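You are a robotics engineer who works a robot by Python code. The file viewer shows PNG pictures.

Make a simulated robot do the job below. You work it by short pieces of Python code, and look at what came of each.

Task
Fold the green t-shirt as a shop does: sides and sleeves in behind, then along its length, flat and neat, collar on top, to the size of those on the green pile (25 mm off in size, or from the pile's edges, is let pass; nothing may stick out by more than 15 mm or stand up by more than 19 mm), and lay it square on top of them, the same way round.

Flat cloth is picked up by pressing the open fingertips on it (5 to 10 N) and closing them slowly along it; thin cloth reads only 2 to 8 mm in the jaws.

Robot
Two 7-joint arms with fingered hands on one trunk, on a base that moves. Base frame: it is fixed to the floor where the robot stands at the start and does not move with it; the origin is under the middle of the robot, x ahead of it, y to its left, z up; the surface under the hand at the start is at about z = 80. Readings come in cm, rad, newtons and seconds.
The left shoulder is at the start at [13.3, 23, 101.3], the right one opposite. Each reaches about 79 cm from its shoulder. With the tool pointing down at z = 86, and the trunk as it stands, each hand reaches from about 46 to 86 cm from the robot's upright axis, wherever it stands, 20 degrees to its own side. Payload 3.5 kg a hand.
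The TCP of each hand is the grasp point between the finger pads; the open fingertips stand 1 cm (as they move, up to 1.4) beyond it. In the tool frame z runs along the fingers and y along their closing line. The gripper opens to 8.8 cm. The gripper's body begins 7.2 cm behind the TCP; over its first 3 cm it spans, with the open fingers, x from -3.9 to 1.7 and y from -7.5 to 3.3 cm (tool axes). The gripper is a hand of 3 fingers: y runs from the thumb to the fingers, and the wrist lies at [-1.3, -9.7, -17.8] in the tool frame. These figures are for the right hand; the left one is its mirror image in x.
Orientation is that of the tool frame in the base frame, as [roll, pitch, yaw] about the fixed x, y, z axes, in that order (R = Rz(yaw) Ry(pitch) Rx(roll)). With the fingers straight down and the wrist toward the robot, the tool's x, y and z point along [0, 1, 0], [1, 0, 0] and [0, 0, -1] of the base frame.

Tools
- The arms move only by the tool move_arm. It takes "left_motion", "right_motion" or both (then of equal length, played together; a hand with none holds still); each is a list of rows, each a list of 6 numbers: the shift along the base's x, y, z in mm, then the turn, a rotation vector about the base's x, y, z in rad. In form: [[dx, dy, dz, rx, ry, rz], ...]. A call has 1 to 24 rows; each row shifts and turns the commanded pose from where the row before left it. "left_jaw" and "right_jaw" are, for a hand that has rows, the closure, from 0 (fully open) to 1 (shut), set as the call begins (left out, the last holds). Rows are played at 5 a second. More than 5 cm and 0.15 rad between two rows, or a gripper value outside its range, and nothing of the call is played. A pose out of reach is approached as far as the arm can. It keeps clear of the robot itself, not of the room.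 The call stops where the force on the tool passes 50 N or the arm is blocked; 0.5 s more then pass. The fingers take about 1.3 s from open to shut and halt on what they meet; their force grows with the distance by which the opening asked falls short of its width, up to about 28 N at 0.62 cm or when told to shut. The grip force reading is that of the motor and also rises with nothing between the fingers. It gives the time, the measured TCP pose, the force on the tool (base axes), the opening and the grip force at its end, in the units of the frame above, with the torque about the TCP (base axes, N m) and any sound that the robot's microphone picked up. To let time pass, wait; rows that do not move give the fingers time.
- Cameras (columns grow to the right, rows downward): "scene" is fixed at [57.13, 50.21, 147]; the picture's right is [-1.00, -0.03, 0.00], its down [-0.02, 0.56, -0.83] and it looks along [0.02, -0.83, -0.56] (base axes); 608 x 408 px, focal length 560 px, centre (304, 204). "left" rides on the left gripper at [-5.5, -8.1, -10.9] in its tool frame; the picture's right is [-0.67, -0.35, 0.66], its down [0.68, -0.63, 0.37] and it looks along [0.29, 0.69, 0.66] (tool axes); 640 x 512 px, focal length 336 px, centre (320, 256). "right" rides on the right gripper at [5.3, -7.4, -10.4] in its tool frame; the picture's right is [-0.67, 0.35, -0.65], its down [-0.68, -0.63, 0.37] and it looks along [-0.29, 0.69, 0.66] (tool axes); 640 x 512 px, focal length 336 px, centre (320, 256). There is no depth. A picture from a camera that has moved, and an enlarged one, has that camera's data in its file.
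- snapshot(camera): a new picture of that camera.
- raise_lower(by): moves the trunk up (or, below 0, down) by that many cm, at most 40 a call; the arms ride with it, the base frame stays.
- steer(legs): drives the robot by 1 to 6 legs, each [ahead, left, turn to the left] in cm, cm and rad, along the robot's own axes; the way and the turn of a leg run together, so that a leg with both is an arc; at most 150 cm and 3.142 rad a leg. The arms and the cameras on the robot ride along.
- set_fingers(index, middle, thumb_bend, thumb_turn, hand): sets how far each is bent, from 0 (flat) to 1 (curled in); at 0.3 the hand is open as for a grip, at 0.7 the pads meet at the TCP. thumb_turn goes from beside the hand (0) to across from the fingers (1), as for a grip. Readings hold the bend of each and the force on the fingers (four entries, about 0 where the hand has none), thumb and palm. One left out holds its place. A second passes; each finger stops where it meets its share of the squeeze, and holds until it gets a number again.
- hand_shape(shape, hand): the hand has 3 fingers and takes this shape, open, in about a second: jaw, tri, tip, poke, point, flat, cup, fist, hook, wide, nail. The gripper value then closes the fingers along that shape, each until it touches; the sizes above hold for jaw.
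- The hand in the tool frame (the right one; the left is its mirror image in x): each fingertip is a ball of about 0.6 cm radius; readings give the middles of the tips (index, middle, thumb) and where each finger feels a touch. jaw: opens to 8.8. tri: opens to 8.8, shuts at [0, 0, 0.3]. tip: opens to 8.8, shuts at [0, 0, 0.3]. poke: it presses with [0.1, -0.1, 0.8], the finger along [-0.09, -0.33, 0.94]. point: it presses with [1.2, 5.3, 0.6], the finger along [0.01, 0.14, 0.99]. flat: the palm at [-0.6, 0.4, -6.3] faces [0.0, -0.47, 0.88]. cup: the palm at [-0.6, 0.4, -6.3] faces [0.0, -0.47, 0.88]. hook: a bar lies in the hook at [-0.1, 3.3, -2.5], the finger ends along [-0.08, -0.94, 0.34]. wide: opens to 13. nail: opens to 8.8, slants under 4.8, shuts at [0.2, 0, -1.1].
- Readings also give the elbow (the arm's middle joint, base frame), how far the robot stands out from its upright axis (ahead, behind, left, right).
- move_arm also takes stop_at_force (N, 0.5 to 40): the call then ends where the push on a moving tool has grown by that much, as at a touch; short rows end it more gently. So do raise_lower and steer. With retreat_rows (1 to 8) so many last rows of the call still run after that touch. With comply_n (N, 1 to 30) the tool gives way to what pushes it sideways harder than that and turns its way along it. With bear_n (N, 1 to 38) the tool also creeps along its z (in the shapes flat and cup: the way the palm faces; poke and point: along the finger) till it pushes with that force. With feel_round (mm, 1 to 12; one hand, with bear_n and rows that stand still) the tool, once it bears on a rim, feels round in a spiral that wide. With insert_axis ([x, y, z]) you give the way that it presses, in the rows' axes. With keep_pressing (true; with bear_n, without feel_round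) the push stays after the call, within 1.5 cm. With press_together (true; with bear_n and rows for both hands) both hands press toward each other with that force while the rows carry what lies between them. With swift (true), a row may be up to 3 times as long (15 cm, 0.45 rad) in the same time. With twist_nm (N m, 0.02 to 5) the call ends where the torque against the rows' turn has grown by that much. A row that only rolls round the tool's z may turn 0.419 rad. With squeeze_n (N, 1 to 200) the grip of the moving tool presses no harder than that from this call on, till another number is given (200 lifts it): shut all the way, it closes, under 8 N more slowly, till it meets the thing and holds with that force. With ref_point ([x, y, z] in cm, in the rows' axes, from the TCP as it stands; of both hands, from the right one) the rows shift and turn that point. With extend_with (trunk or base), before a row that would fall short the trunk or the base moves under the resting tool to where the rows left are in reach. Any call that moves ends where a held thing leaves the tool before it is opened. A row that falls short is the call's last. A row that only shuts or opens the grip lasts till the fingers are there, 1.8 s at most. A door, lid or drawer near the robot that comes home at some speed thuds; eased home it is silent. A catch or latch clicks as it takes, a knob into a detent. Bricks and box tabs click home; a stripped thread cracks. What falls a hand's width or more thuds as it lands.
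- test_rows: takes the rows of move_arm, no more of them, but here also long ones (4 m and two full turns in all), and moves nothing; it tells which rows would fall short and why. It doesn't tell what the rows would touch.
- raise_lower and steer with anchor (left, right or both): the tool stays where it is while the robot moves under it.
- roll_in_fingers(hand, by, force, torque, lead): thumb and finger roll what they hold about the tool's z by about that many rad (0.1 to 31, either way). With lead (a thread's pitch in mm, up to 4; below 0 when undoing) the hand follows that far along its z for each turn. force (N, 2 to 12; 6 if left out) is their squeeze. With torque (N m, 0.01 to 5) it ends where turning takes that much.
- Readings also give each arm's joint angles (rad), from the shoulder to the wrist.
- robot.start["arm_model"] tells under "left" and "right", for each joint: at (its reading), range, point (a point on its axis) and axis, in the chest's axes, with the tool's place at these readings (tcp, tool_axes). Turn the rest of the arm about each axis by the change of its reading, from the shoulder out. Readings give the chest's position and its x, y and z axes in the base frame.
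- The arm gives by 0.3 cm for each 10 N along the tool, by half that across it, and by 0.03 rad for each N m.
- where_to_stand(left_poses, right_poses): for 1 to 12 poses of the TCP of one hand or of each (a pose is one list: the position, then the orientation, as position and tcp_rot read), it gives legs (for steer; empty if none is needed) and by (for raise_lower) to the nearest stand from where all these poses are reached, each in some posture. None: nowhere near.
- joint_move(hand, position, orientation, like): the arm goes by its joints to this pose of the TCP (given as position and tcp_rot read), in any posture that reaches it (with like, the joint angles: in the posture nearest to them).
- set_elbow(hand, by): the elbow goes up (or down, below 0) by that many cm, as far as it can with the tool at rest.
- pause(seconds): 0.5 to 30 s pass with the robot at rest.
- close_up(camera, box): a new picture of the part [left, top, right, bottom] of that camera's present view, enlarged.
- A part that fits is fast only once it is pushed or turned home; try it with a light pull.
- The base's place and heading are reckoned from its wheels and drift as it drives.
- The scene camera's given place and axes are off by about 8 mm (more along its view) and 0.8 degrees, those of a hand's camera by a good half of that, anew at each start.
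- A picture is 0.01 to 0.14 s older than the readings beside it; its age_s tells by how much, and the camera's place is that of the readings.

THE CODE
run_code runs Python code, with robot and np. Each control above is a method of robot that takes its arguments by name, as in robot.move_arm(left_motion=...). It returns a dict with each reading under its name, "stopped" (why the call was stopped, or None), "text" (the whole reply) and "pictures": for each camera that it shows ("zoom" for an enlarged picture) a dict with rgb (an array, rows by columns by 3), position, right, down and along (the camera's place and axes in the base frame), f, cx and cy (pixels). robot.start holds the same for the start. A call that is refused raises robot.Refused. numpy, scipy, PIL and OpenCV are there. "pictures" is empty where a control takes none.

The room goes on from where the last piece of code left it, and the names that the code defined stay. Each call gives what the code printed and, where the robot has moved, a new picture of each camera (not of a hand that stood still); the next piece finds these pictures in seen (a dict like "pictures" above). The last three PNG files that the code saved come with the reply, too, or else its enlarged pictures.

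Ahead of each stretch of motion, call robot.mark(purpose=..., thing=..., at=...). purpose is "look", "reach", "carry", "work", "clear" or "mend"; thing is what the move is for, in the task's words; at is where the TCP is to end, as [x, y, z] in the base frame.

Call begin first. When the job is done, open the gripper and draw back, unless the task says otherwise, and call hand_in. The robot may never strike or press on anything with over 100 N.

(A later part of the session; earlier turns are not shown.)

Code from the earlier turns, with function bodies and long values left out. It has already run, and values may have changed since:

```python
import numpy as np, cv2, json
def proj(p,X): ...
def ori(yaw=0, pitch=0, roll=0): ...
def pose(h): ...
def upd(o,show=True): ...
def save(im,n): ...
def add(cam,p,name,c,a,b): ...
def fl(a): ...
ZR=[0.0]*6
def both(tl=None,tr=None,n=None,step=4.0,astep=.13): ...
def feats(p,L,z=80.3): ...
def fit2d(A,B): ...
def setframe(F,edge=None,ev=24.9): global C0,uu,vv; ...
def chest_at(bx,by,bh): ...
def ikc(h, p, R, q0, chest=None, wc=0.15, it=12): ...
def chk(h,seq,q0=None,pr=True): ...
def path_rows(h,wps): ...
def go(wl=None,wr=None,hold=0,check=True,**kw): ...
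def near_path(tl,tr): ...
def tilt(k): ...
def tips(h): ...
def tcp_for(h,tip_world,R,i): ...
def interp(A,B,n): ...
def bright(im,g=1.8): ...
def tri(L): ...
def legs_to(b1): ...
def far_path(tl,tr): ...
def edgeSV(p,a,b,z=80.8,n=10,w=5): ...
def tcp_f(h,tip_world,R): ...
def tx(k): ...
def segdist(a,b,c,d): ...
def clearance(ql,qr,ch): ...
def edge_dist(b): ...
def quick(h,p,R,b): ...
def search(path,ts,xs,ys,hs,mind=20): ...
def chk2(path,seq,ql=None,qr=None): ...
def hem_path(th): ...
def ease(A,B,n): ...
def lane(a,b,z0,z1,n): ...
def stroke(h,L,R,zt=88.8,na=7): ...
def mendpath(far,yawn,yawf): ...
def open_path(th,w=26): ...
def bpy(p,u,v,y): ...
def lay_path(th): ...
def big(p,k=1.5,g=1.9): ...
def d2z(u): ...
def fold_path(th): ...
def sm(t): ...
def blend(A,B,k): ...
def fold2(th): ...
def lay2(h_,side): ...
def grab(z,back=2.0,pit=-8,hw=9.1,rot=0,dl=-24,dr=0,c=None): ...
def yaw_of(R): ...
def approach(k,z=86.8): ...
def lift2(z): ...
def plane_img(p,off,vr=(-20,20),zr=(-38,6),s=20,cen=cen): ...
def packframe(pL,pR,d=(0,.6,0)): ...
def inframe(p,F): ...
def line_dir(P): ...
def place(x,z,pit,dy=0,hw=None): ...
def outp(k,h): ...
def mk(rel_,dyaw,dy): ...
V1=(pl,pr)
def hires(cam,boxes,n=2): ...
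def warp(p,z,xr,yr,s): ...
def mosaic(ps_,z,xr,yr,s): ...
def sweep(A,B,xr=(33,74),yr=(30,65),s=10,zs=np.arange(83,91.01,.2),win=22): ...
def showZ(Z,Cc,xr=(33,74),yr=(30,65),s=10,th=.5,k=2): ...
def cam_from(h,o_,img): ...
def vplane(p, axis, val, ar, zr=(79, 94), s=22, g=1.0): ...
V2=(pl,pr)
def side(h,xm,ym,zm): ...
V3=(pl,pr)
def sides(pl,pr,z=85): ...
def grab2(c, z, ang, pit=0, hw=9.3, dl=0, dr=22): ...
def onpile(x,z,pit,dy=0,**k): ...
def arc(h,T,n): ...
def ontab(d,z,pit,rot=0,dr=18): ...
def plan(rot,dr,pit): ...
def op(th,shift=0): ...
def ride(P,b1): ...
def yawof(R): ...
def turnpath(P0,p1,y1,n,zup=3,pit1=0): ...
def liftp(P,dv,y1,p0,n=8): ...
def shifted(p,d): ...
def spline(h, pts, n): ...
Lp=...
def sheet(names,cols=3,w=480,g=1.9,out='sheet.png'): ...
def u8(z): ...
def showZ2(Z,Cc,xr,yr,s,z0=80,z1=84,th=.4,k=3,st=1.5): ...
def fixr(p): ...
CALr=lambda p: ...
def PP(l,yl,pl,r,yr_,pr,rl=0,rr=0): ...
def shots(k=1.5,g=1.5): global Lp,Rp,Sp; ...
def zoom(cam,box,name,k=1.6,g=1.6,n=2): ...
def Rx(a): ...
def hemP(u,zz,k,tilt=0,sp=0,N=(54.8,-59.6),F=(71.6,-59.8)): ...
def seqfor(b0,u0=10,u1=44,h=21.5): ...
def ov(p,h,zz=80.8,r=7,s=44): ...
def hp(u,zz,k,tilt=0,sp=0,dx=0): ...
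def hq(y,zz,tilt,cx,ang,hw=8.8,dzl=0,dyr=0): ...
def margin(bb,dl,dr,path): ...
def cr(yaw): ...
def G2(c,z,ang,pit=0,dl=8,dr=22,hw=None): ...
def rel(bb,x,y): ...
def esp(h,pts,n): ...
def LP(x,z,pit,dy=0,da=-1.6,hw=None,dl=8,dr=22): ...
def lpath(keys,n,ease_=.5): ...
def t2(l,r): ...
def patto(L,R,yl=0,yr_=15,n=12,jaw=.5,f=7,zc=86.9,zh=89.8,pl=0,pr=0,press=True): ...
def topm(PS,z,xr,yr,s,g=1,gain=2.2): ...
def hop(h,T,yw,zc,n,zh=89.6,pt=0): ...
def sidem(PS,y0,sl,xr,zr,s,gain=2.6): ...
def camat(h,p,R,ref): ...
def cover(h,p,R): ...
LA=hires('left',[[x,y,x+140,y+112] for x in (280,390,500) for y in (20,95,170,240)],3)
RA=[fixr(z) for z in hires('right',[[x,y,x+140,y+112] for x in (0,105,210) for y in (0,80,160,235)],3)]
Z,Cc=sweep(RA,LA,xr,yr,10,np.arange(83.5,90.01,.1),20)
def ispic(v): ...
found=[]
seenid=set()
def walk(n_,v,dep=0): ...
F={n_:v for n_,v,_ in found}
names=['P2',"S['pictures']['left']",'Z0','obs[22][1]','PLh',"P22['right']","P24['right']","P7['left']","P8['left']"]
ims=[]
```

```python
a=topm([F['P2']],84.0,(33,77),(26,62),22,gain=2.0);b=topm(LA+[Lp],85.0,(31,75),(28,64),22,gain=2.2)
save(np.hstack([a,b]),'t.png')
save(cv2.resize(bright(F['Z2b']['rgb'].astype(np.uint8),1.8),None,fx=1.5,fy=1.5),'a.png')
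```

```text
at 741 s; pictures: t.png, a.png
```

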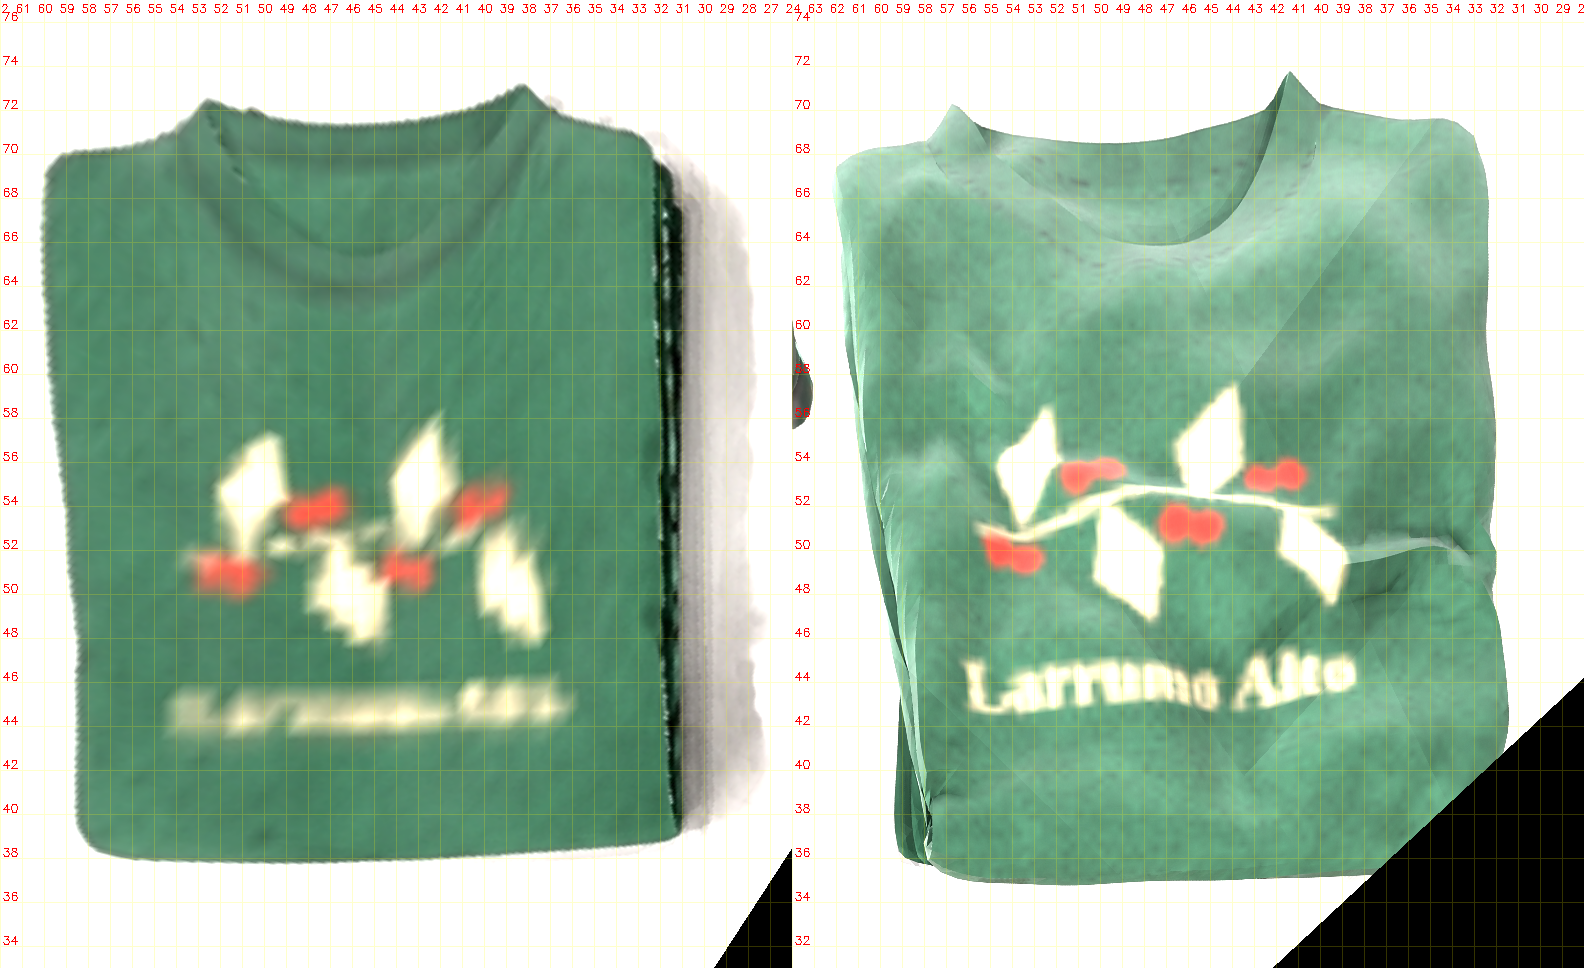

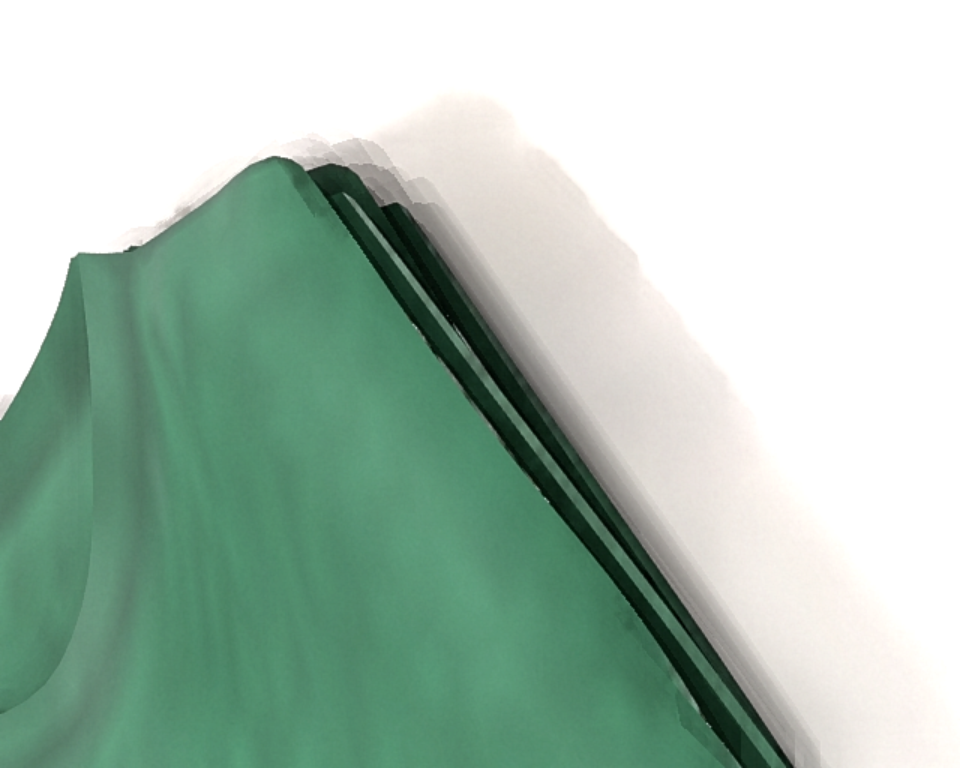

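```python
RL_,RR_=ori(-5,-.8),ori(8,-.8)
wl=spline('left',[((40,55.6,96.5),ori(-3,0)),((44.7,55,90),RL_),((45.2,55,88),RL_),((45.2,55,86.2),RL_)],12)
wr=spline('right',[((40,35.8,96.5),ori(5,0)),((44.7,36.3,90),RR_),((45.2,36.3,88),RR_),((45.2,36.3,86.2),RR_)],12)
robot.mark(purpose='reach',thing='green t-shirt',at=[45.2,45.6,86.2])
go(wl,wr)
robot.mark(purpose='work',thing='green t-shirt',at=[42.8,45.5,85.7])
upd(robot.move_arm(left_motion=[ZR]*5,right_motion=[ZR]*5,bear_n=5))
print(tips('left').round(2),tips('right').round(2))
shots();Lq28,Rq28=Lp,Rp
```

```text
t 744.1 stopped None base [-6.18, 44.45, 0.05]
  left [45.13, 54.89, 86.19] [-3.131, -0.005, 1.485] F [-0.9, 2.7, 0.3] gap 8.59 grip 0.2 q [1.009, 0.654, -1.185, 1.684, 0.913, -1.405, 1.593]
  right [45.13, 36.36, 86.24] [-3.126, -0.007, 1.707] F [-0.5, 0.7, 0.2] gap 8.76 grip 0.2 q [1.707, 0.661, -2.149, 1.754, 0.881, -0.89, 2.243]
t 745.6 stopped None base [-6.18, 44.45, 0.05]
  left [45.08, 54.94, 85.77] [-3.135, -0.005, 1.485] F [-1.4, 2.4, 3.1] gap 8.78 grip 0.0 q [1.002, 0.649, -1.189, 1.674, 0.897, -1.391, 1.588]
  right [45.15, 36.33, 85.75] [-3.131, -0.007, 1.707] F [-0.6, -0.7, 4.7] gap 8.74 grip 0.0 q [1.689, 0.656, -2.145, 1.742, 0.866, -0.894, 2.248]
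[[49.95 54.05 85.5 ]
 [50.19 55.52 85.41]
 [40.1  55.32 85.62]] [[49.97 37.53 85.5 ]
 [50.18 36.11 85.35]
 [40.15 35.62 85.68]]
at 746 s; pictures: scene, right, left
```

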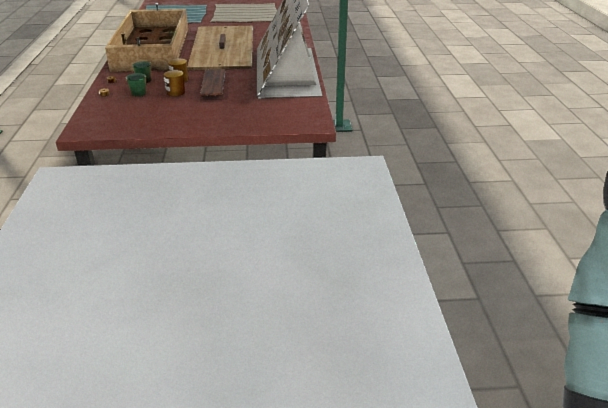

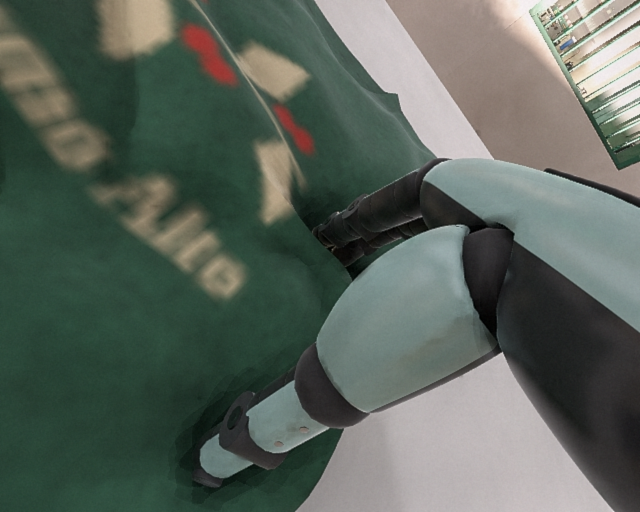

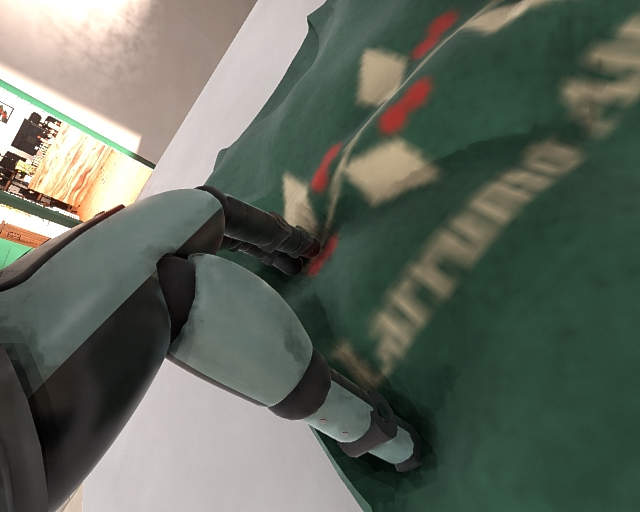

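```python
n=8
row=[-22/n,-1.5/n,0,0,-.012/n,0]
r=upd(robot.move_arm(left_motion=[row]*n,right_motion=[row]*n))
print(tips('left').round(2),tips('right').round(2))
shots();Lq29,Rq29=Lp,Rp
xr=(33,76);yr=(30,63)
save(np.hstack([topm([Lq28],85.0,xr,yr,20),topm([Lq29],85.0,xr,yr,20)]),'a.png')
save(np.hstack([topm([Rq28],85.0,xr,yr,20,gain=2.5),topm([Rq29],85.0,xr,yr,20,gain=2.5)]),'b.png')
```

```text
t 747.9 stopped None base [-6.18, 44.45, 0.05]
  left [42.94, 54.82, 85.68] [3.136, -0.007, 1.483] F [-0.5, 2.7, 2.7] gap 8.21 grip 0.1 q [0.963, 0.67, -1.19, 1.77, 0.862, -1.452, 1.658]
  right [43.06, 36.17, 85.76] [-3.141, -0.005, 1.707] F [3.4, 0.9, 3.3] gap 8.11 grip 0.1 q [1.676, 0.684, -2.129, 1.836, 0.826, -0.99, 2.328]
[[47.81 53.92 85.46]
 [47.99 55.35 85.31]
 [37.9  55.25 85.54]] [[47.88 37.37 85.56]
 [48.18 35.97 85.41]
 [38.06 35.47 85.64]]
at 748 s; pictures: scene, right, left, a.png, b.png
```

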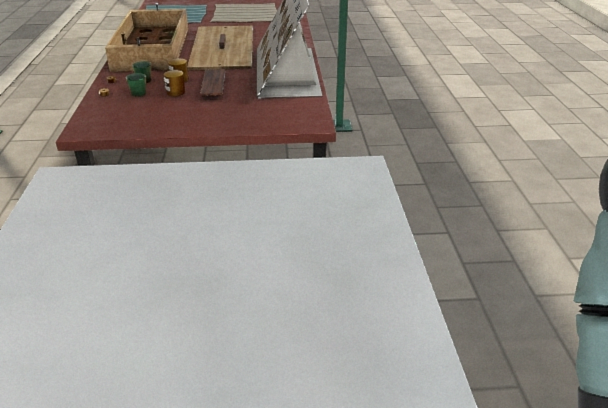

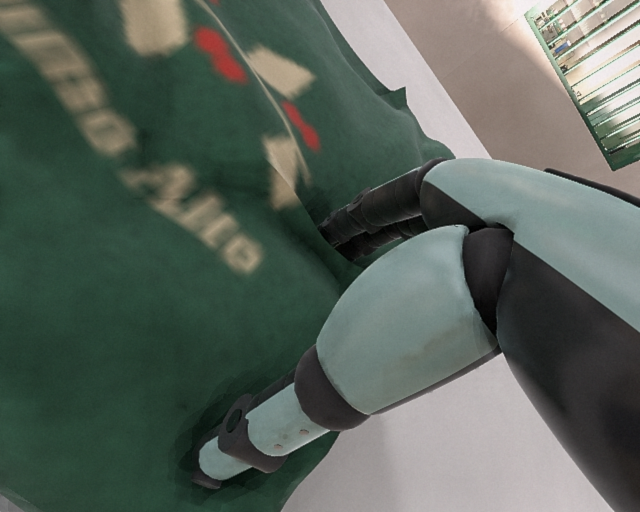

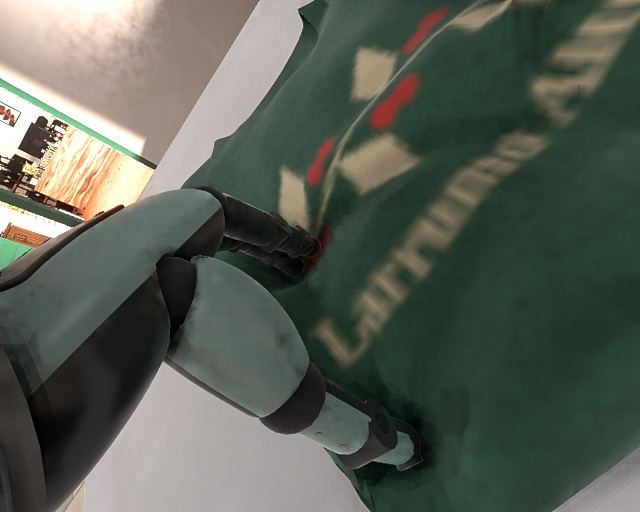

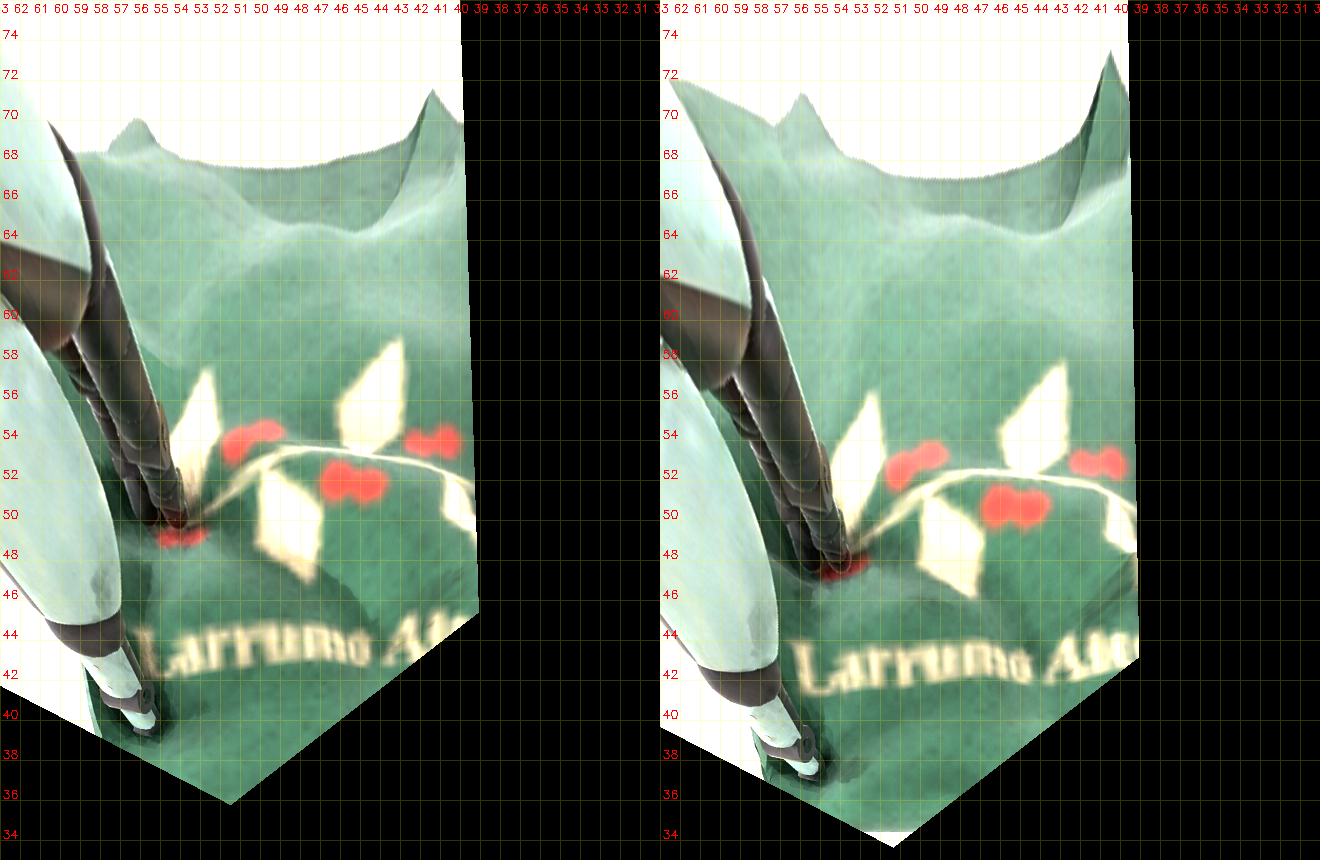

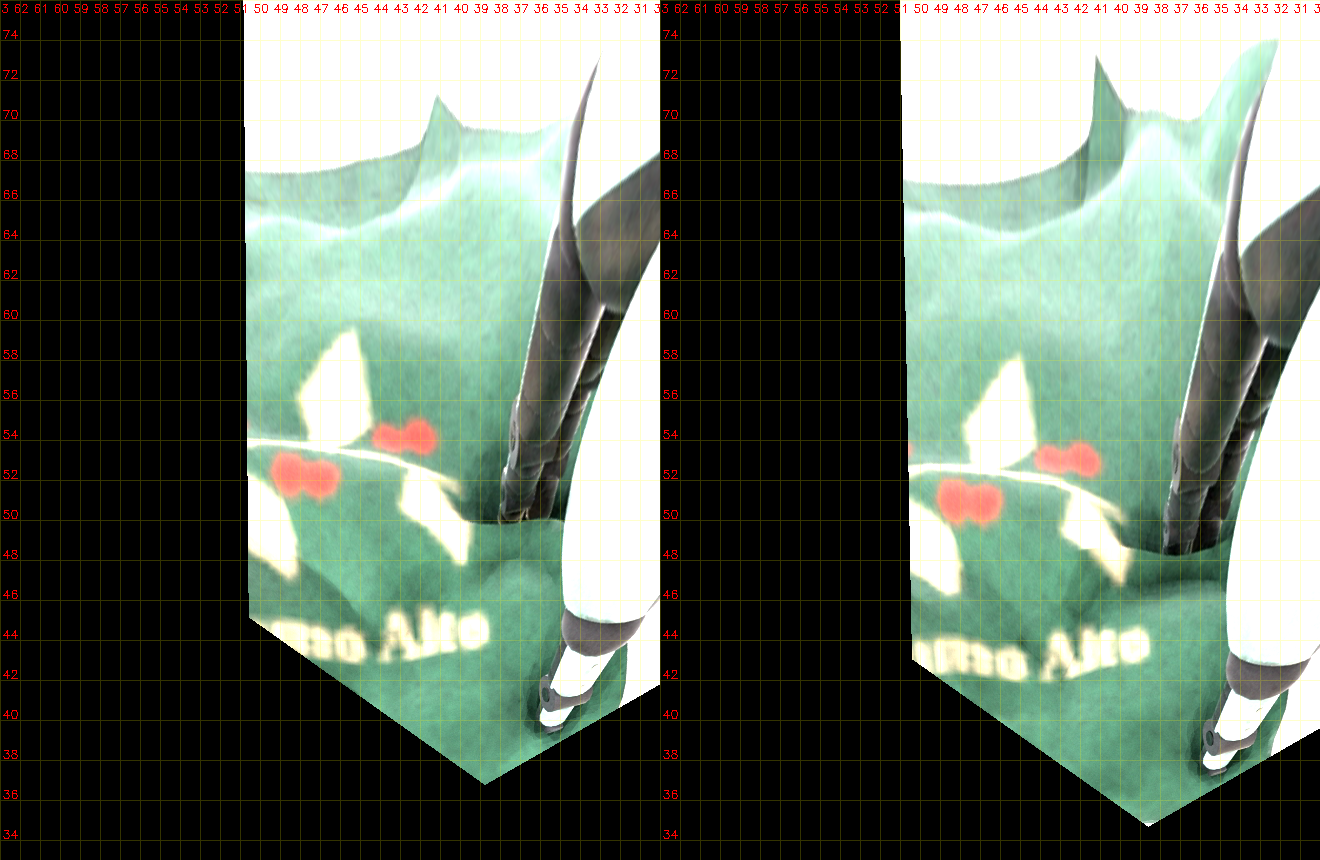

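```python
pl,Rl=pose('left');pr,Rr=pose('right')
wl=[(pl+[0,0,.6],Rl),(pl+[0,0,1.8],Rl)];wr=[(pr+[0,0,.6],Rr),(pr+[0,0,1.8],Rr)]
wl+=spline('left',[(pl+[0,0,2],Rl),(pl+[-.8,0,5],Rl),((36,55.8,98),ori(-1,0)),((30.5,56.3,105),ori(0,0))],9)[1:]
wr+=spline('right',[(pr+[0,0,2],Rr),(pr+[-.8,0,5],Rr),((36,35.6,98),ori(3,0)),((30.5,35.2,105),ori(0,0))],9)[1:]
robot.mark(purpose='clear',thing='green t-shirt',at=[30.5,45.7,105])
go(wl,wr)
LA27,RA27=LA,RA
def survey():
    global LA,RA,Z,Cc
    shots()
    LA=hires('left',[[x,y,x+140,y+112] for x in (280,390,500) for y in (20,95,170,240)],3)
    RA=[fixr(z) for z in hires('right',[[x,y,x+140,y+112] for x in (0,105,210) for y in (0,80,160,235)],3)]
    xr=(32,75);yr=(29,64)
    save(np.hstack([topm(LA+[Lp],85.5,xr,yr,20,gain=2.2),topm(RA+[Rp],85.5,xr,yr,20,gain=2.4)]),'t.png')
    xr=(33,74);yr=(30,63)
    Z,Cc=sweep(RA,LA,xr,yr,10,np.arange(83.5,90.01,.1),20)
    save(showZ2(Z,Cc,xr,yr,10,84,89,.35,3,1.5),'z.png')
    m=(Cc>.5)&(Z>85)&(Z<88.5);print('median',np.median(Z[100:370,40:290][m[100:370,40:290]]),Lp['position'],Rp['position'])
survey()
```

```text
t 751.3 stopped None base [-6.18, 44.45, 0.05]
  left [30.54, 56.33, 104.95] [-3.135, 0.003, 1.567] F [-3.1, 3.3, 0.1] gap 8.78 grip 0.1 q [1.314, 0.944, -1.077, 2.456, 1.663, -2.138, 2.368]
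  right [30.39, 35.18, 104.84] [-3.14, 0.009, 1.576] F [-0.5, -0.7, -0.8] gap 8.66 grip 0.1 q [2.272, 0.911, -2.084, 2.499, 1.401, -1.309, 2.592]
median 86.29999999999984 [ 22.38449546  50.79720663 116.17992312] [ 23.25088833  39.92934815 114.85047023]
at 751 s; pictures: scene, right, left, t.png, z.png
```

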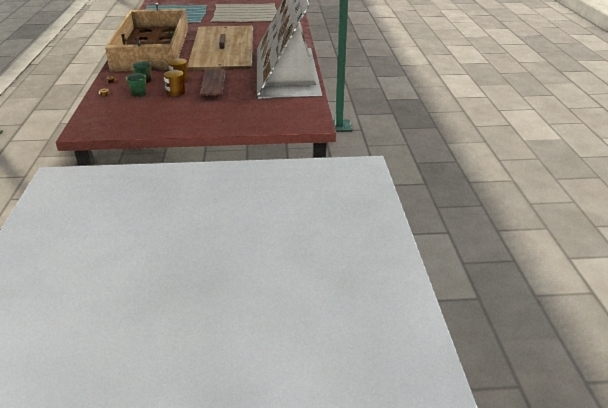

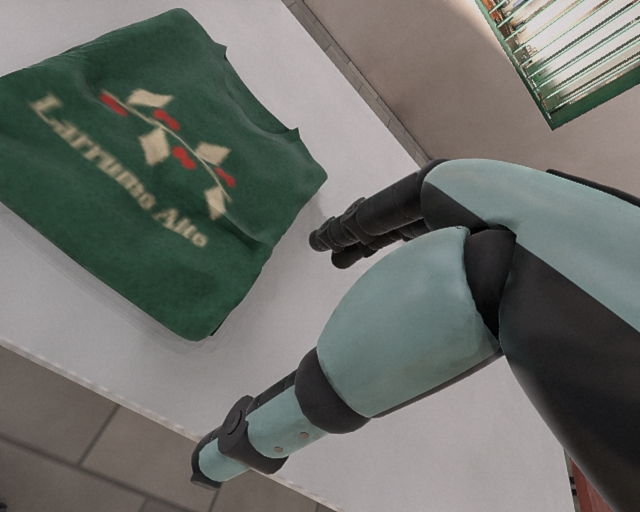

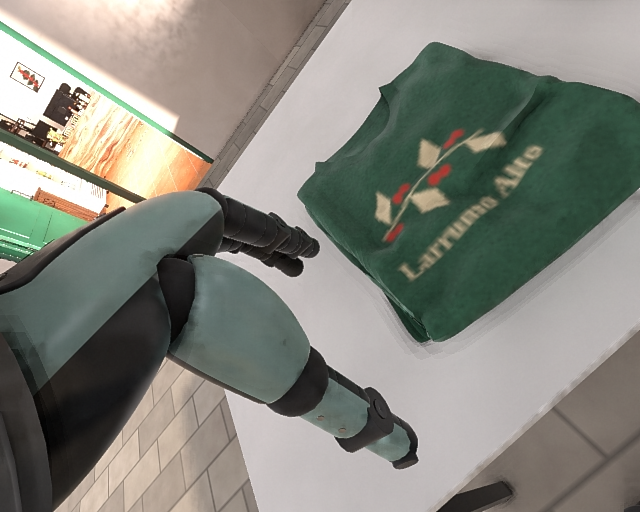

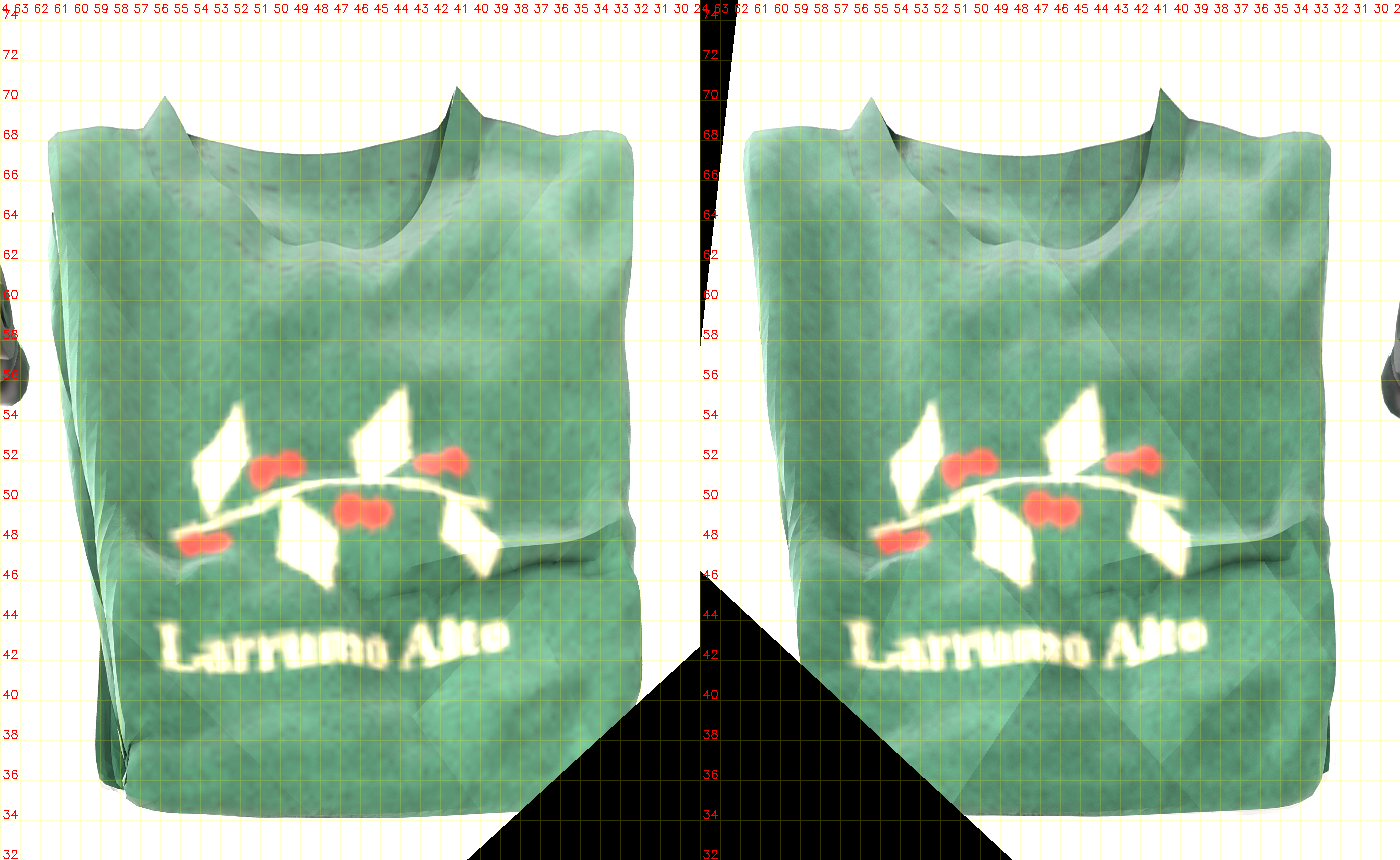

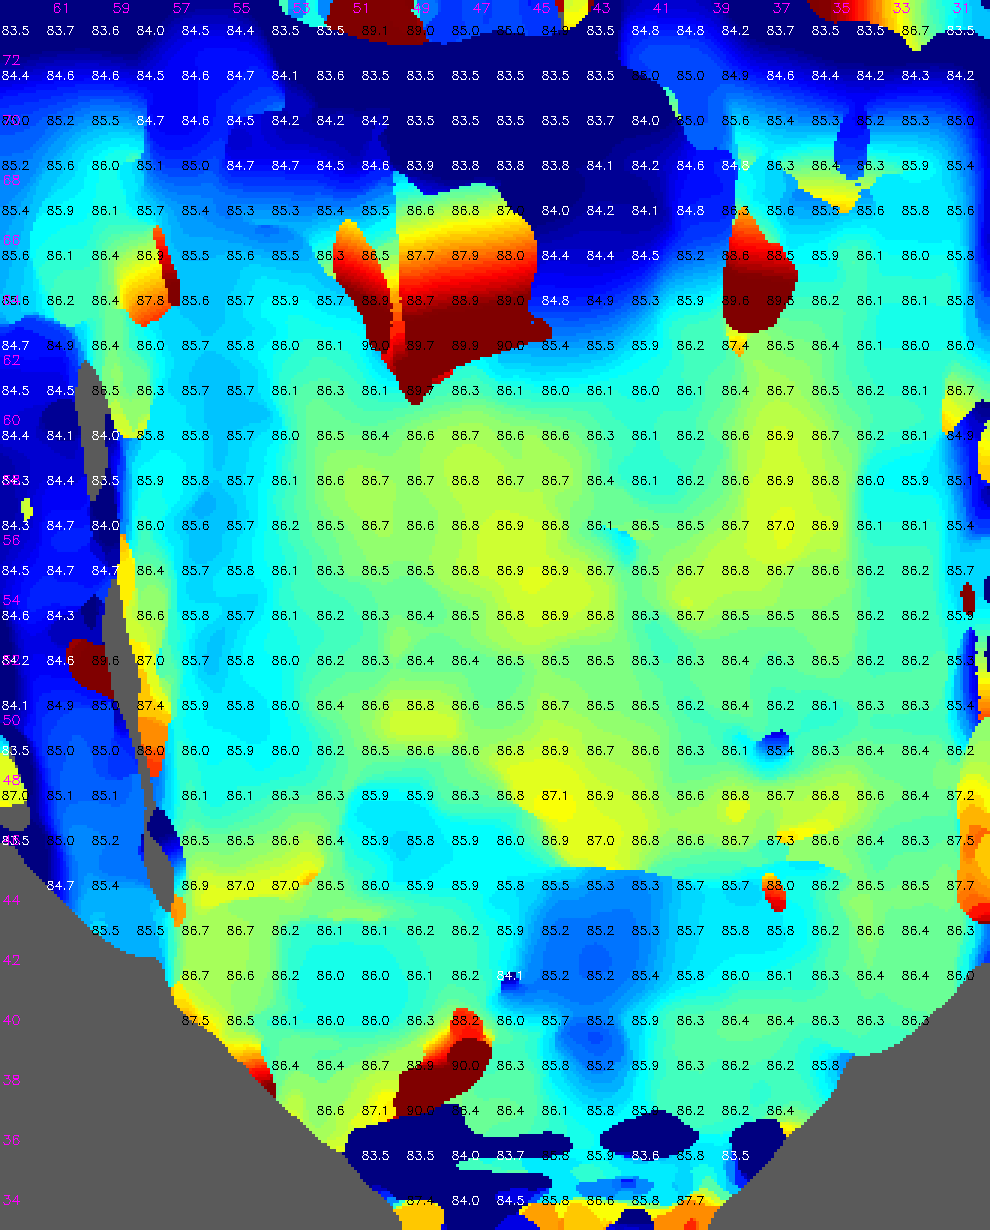

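```python
LA30,RA30,Lq30,Rq30=LA,RA,Lp,Rp
for x in (72,71,70,68,66):
    wl=spline('left',[((x,60,103),ori(-6,0))],12);wr=spline('right',[((x,35,103),ori(10,0))],12)
    t=robot.test_rows(left_motion=path_rows('left',wl),right_motion=path_rows('right',wr))['text'];print(x,t[:140].split('\n')[0])
    if 'fall short' not in t: break
robot.mark(purpose='look',thing='green t-shirt',at=[x,47.5,103])
go(wl,wr)
shots();Lq31,Rq31=Lp,Rp;print(Lp['position'],Rp['position'])
```

```text
72 left hand would fall short: row 11, 12 (row 11: the arm is stretched; short by 2.3 cm and 0.0 rad; no clear posture reaches the last pose fr
71 left hand would fall short: row 11, 12 (row 11: the arm is stretched; short by 1.6 cm and 0.0 rad; the last pose is in reach with the trunk 
70 left hand would fall short: row 11, 12 (row 11: the arm is stretched; short by 0.6 cm and 0.0 rad; the last pose is in reach with the trunk 
68 left hand would fall short: row 12 (row 12: the arm is stretched; short by 1.8 cm and 0.0 rad; the last pose is in reach with the trunk move
66 every row is in reach
t 754.2 stopped None base [-6.18, 44.45, 0.05]
  left [66.11, 59.88, 103.02] [-3.138, -0.002, 1.47] F [-3.0, 2.0, -0.1] gap 8.78 grip 0.0 q [1.525, 0.305, -0.812, 0.391, 1.295, -1.171, 0.532]
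  right [66.13, 34.81, 103.08] [-3.138, 0.0, 1.742] F [-0.7, 0.7, 0.1] gap 8.66 grip 0.1 q [1.703, 0.515, -1.74, 0.696, 1.948, -0.913, 0.726]
[ 57.35320778  55.03865366 114.20921623] [ 58.41203019  38.18240344 113.04509184]
at 754 s; pictures: scene, right, left
```

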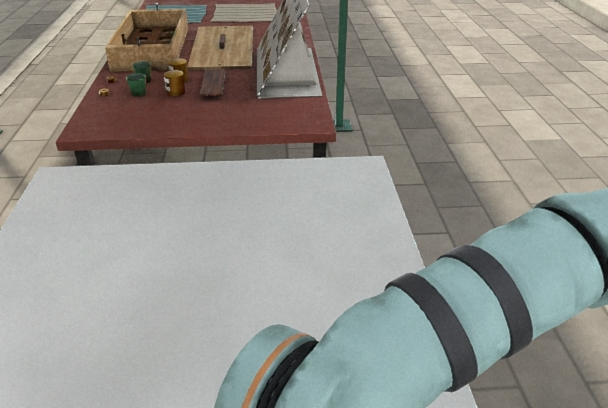

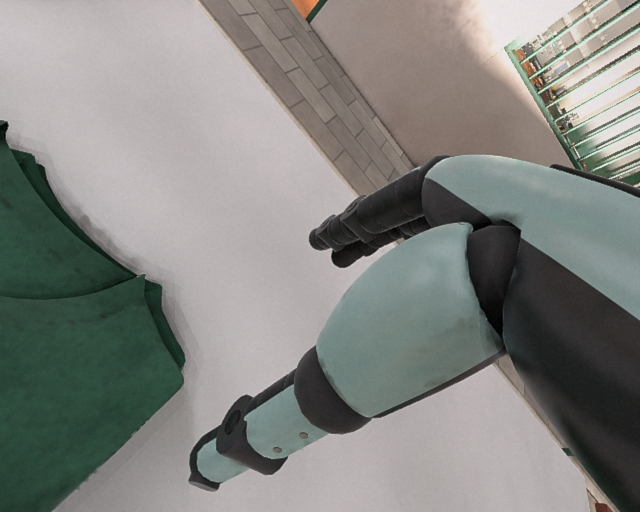

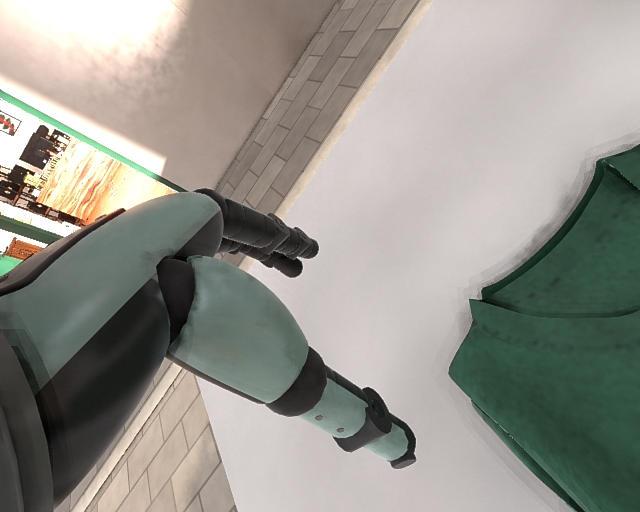

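```python
LB=hires('left',[[430,260,560,364],[540,125,640,205],[430,340,600,476],[500,180,640,292]],3)
RB=[fixr(z) for z in hires('right',[[90,240,210,336],[0,100,100,180],[90,310,230,422],[20,170,160,282]],3)]
xr=(58,76);yr=(30,64)
save(np.vstack([topm(LB+[Lp],84.5,xr,yr,40,gain=2.6),topm(RB+[Rp],84.5,xr,yr,40,gain=2.8)]),'t.png')
save(np.vstack([np.hstack([bright(p['rgb'].astype(np.uint8),2.4) for p in PS[:2]]) for PS in (LB,RB)]),'a.png')
```

```text
at 754 s; pictures: t.png, a.png
```

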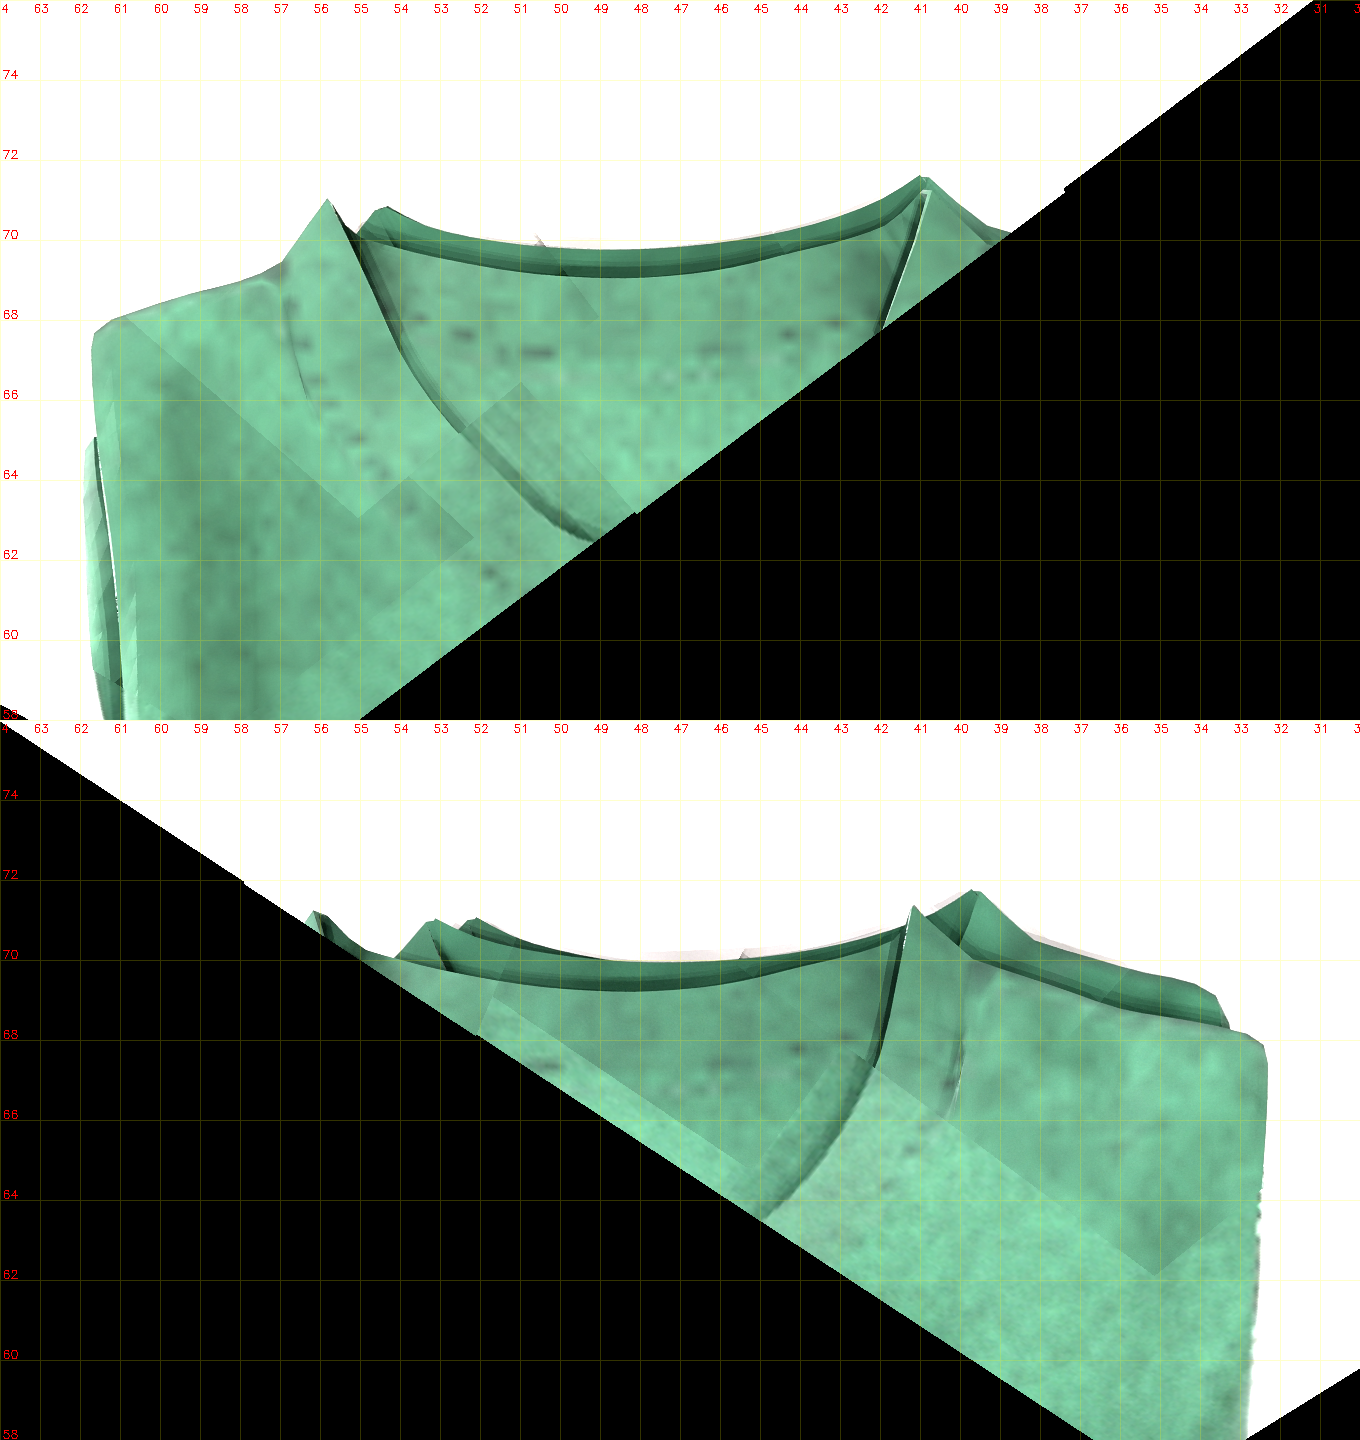

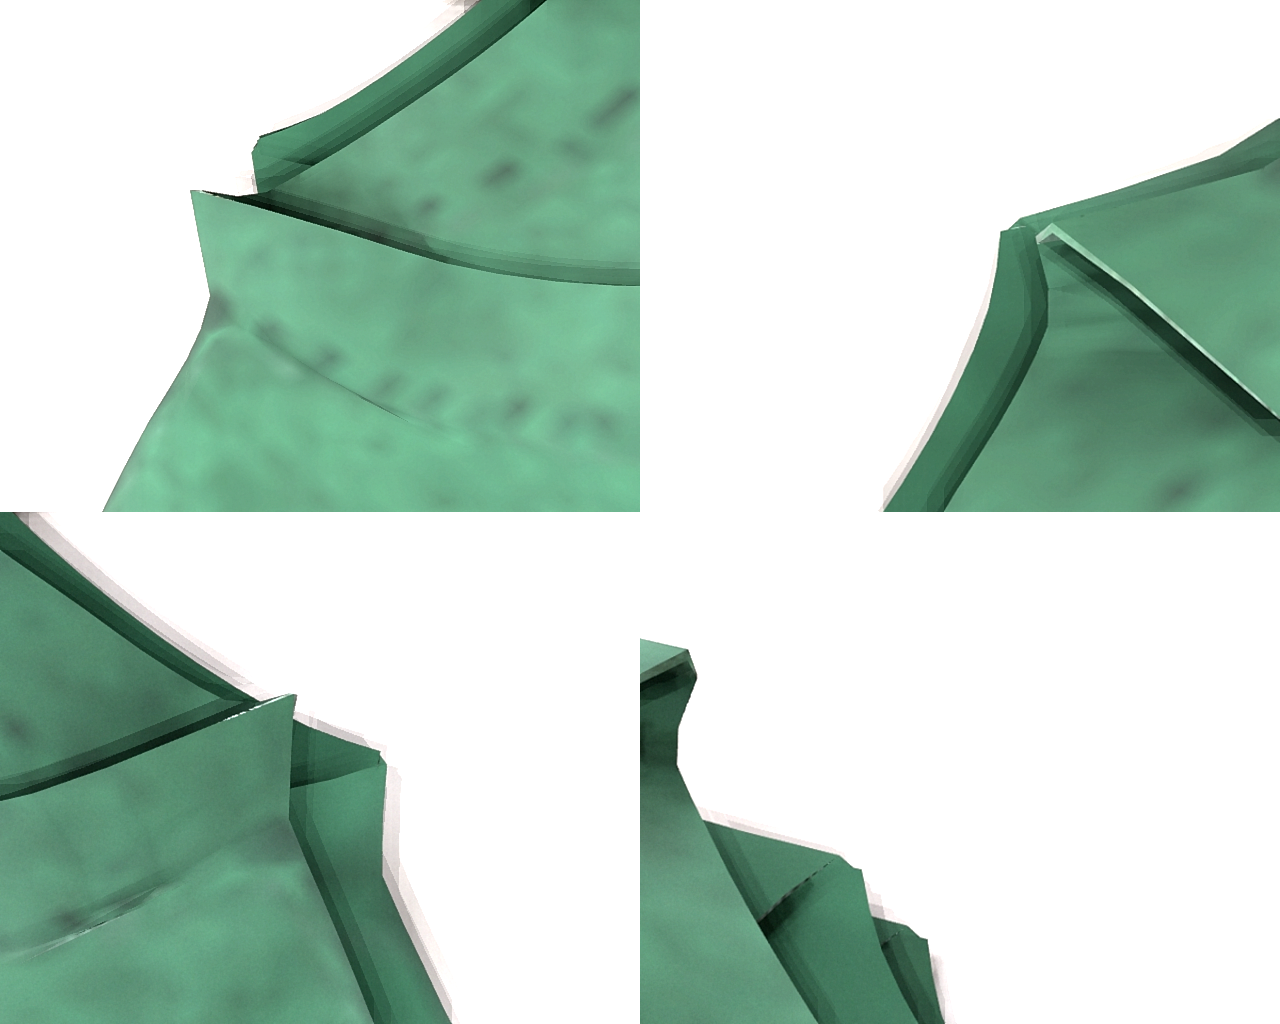

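```python
RL_,RR_=ori(-14,0),ori(18,0)
wl=spline('left',[((54,57,101),ori(-10,0)),((42.5,53.3,95.5),RL_)],9);wr=spline('right',[((54,36.5,101),ori(14,0)),((42.5,38.3,95.5),RR_)],9)
robot.mark(purpose='reach',thing='green t-shirt',at=[38.3,46,86.2])
go(wl,wr,left_jaw=1,right_jaw=1)
shots();Lq32,Rq32=Lp,Rp;print(Lp['position'],Rp['position'])
xr=(30,50);yr=(29,63)
save(np.vstack([topm([Lp],85.2,xr,yr,30,gain=2.2),topm([Rp],85.2,xr,yr,30,gain=2.4)]),'t.png')
```

```text
t 756.7 stopped None base [-6.18, 44.45, 0.05]
  left [42.25, 53.44, 95.53] [3.14, 0.002, 1.327] F [-2.0, 1.2, 0.7] gap 2.38 grip 0.0 q [1.019, 0.714, -0.983, 1.936, 1.138, -1.637, 1.499]
  right [42.36, 38.48, 95.47] [3.14, -0.007, 1.885] F [0.5, 1.3, -0.8] gap 2.09 grip 0.1 q [1.829, 0.836, -1.998, 1.993, 1.025, -0.949, 1.991]
[ 32.967228    49.96404612 106.5895081 ] [ 34.24498305  40.63011502 105.44257793]
at 757 s; pictures: scene, right, left, t.png
```

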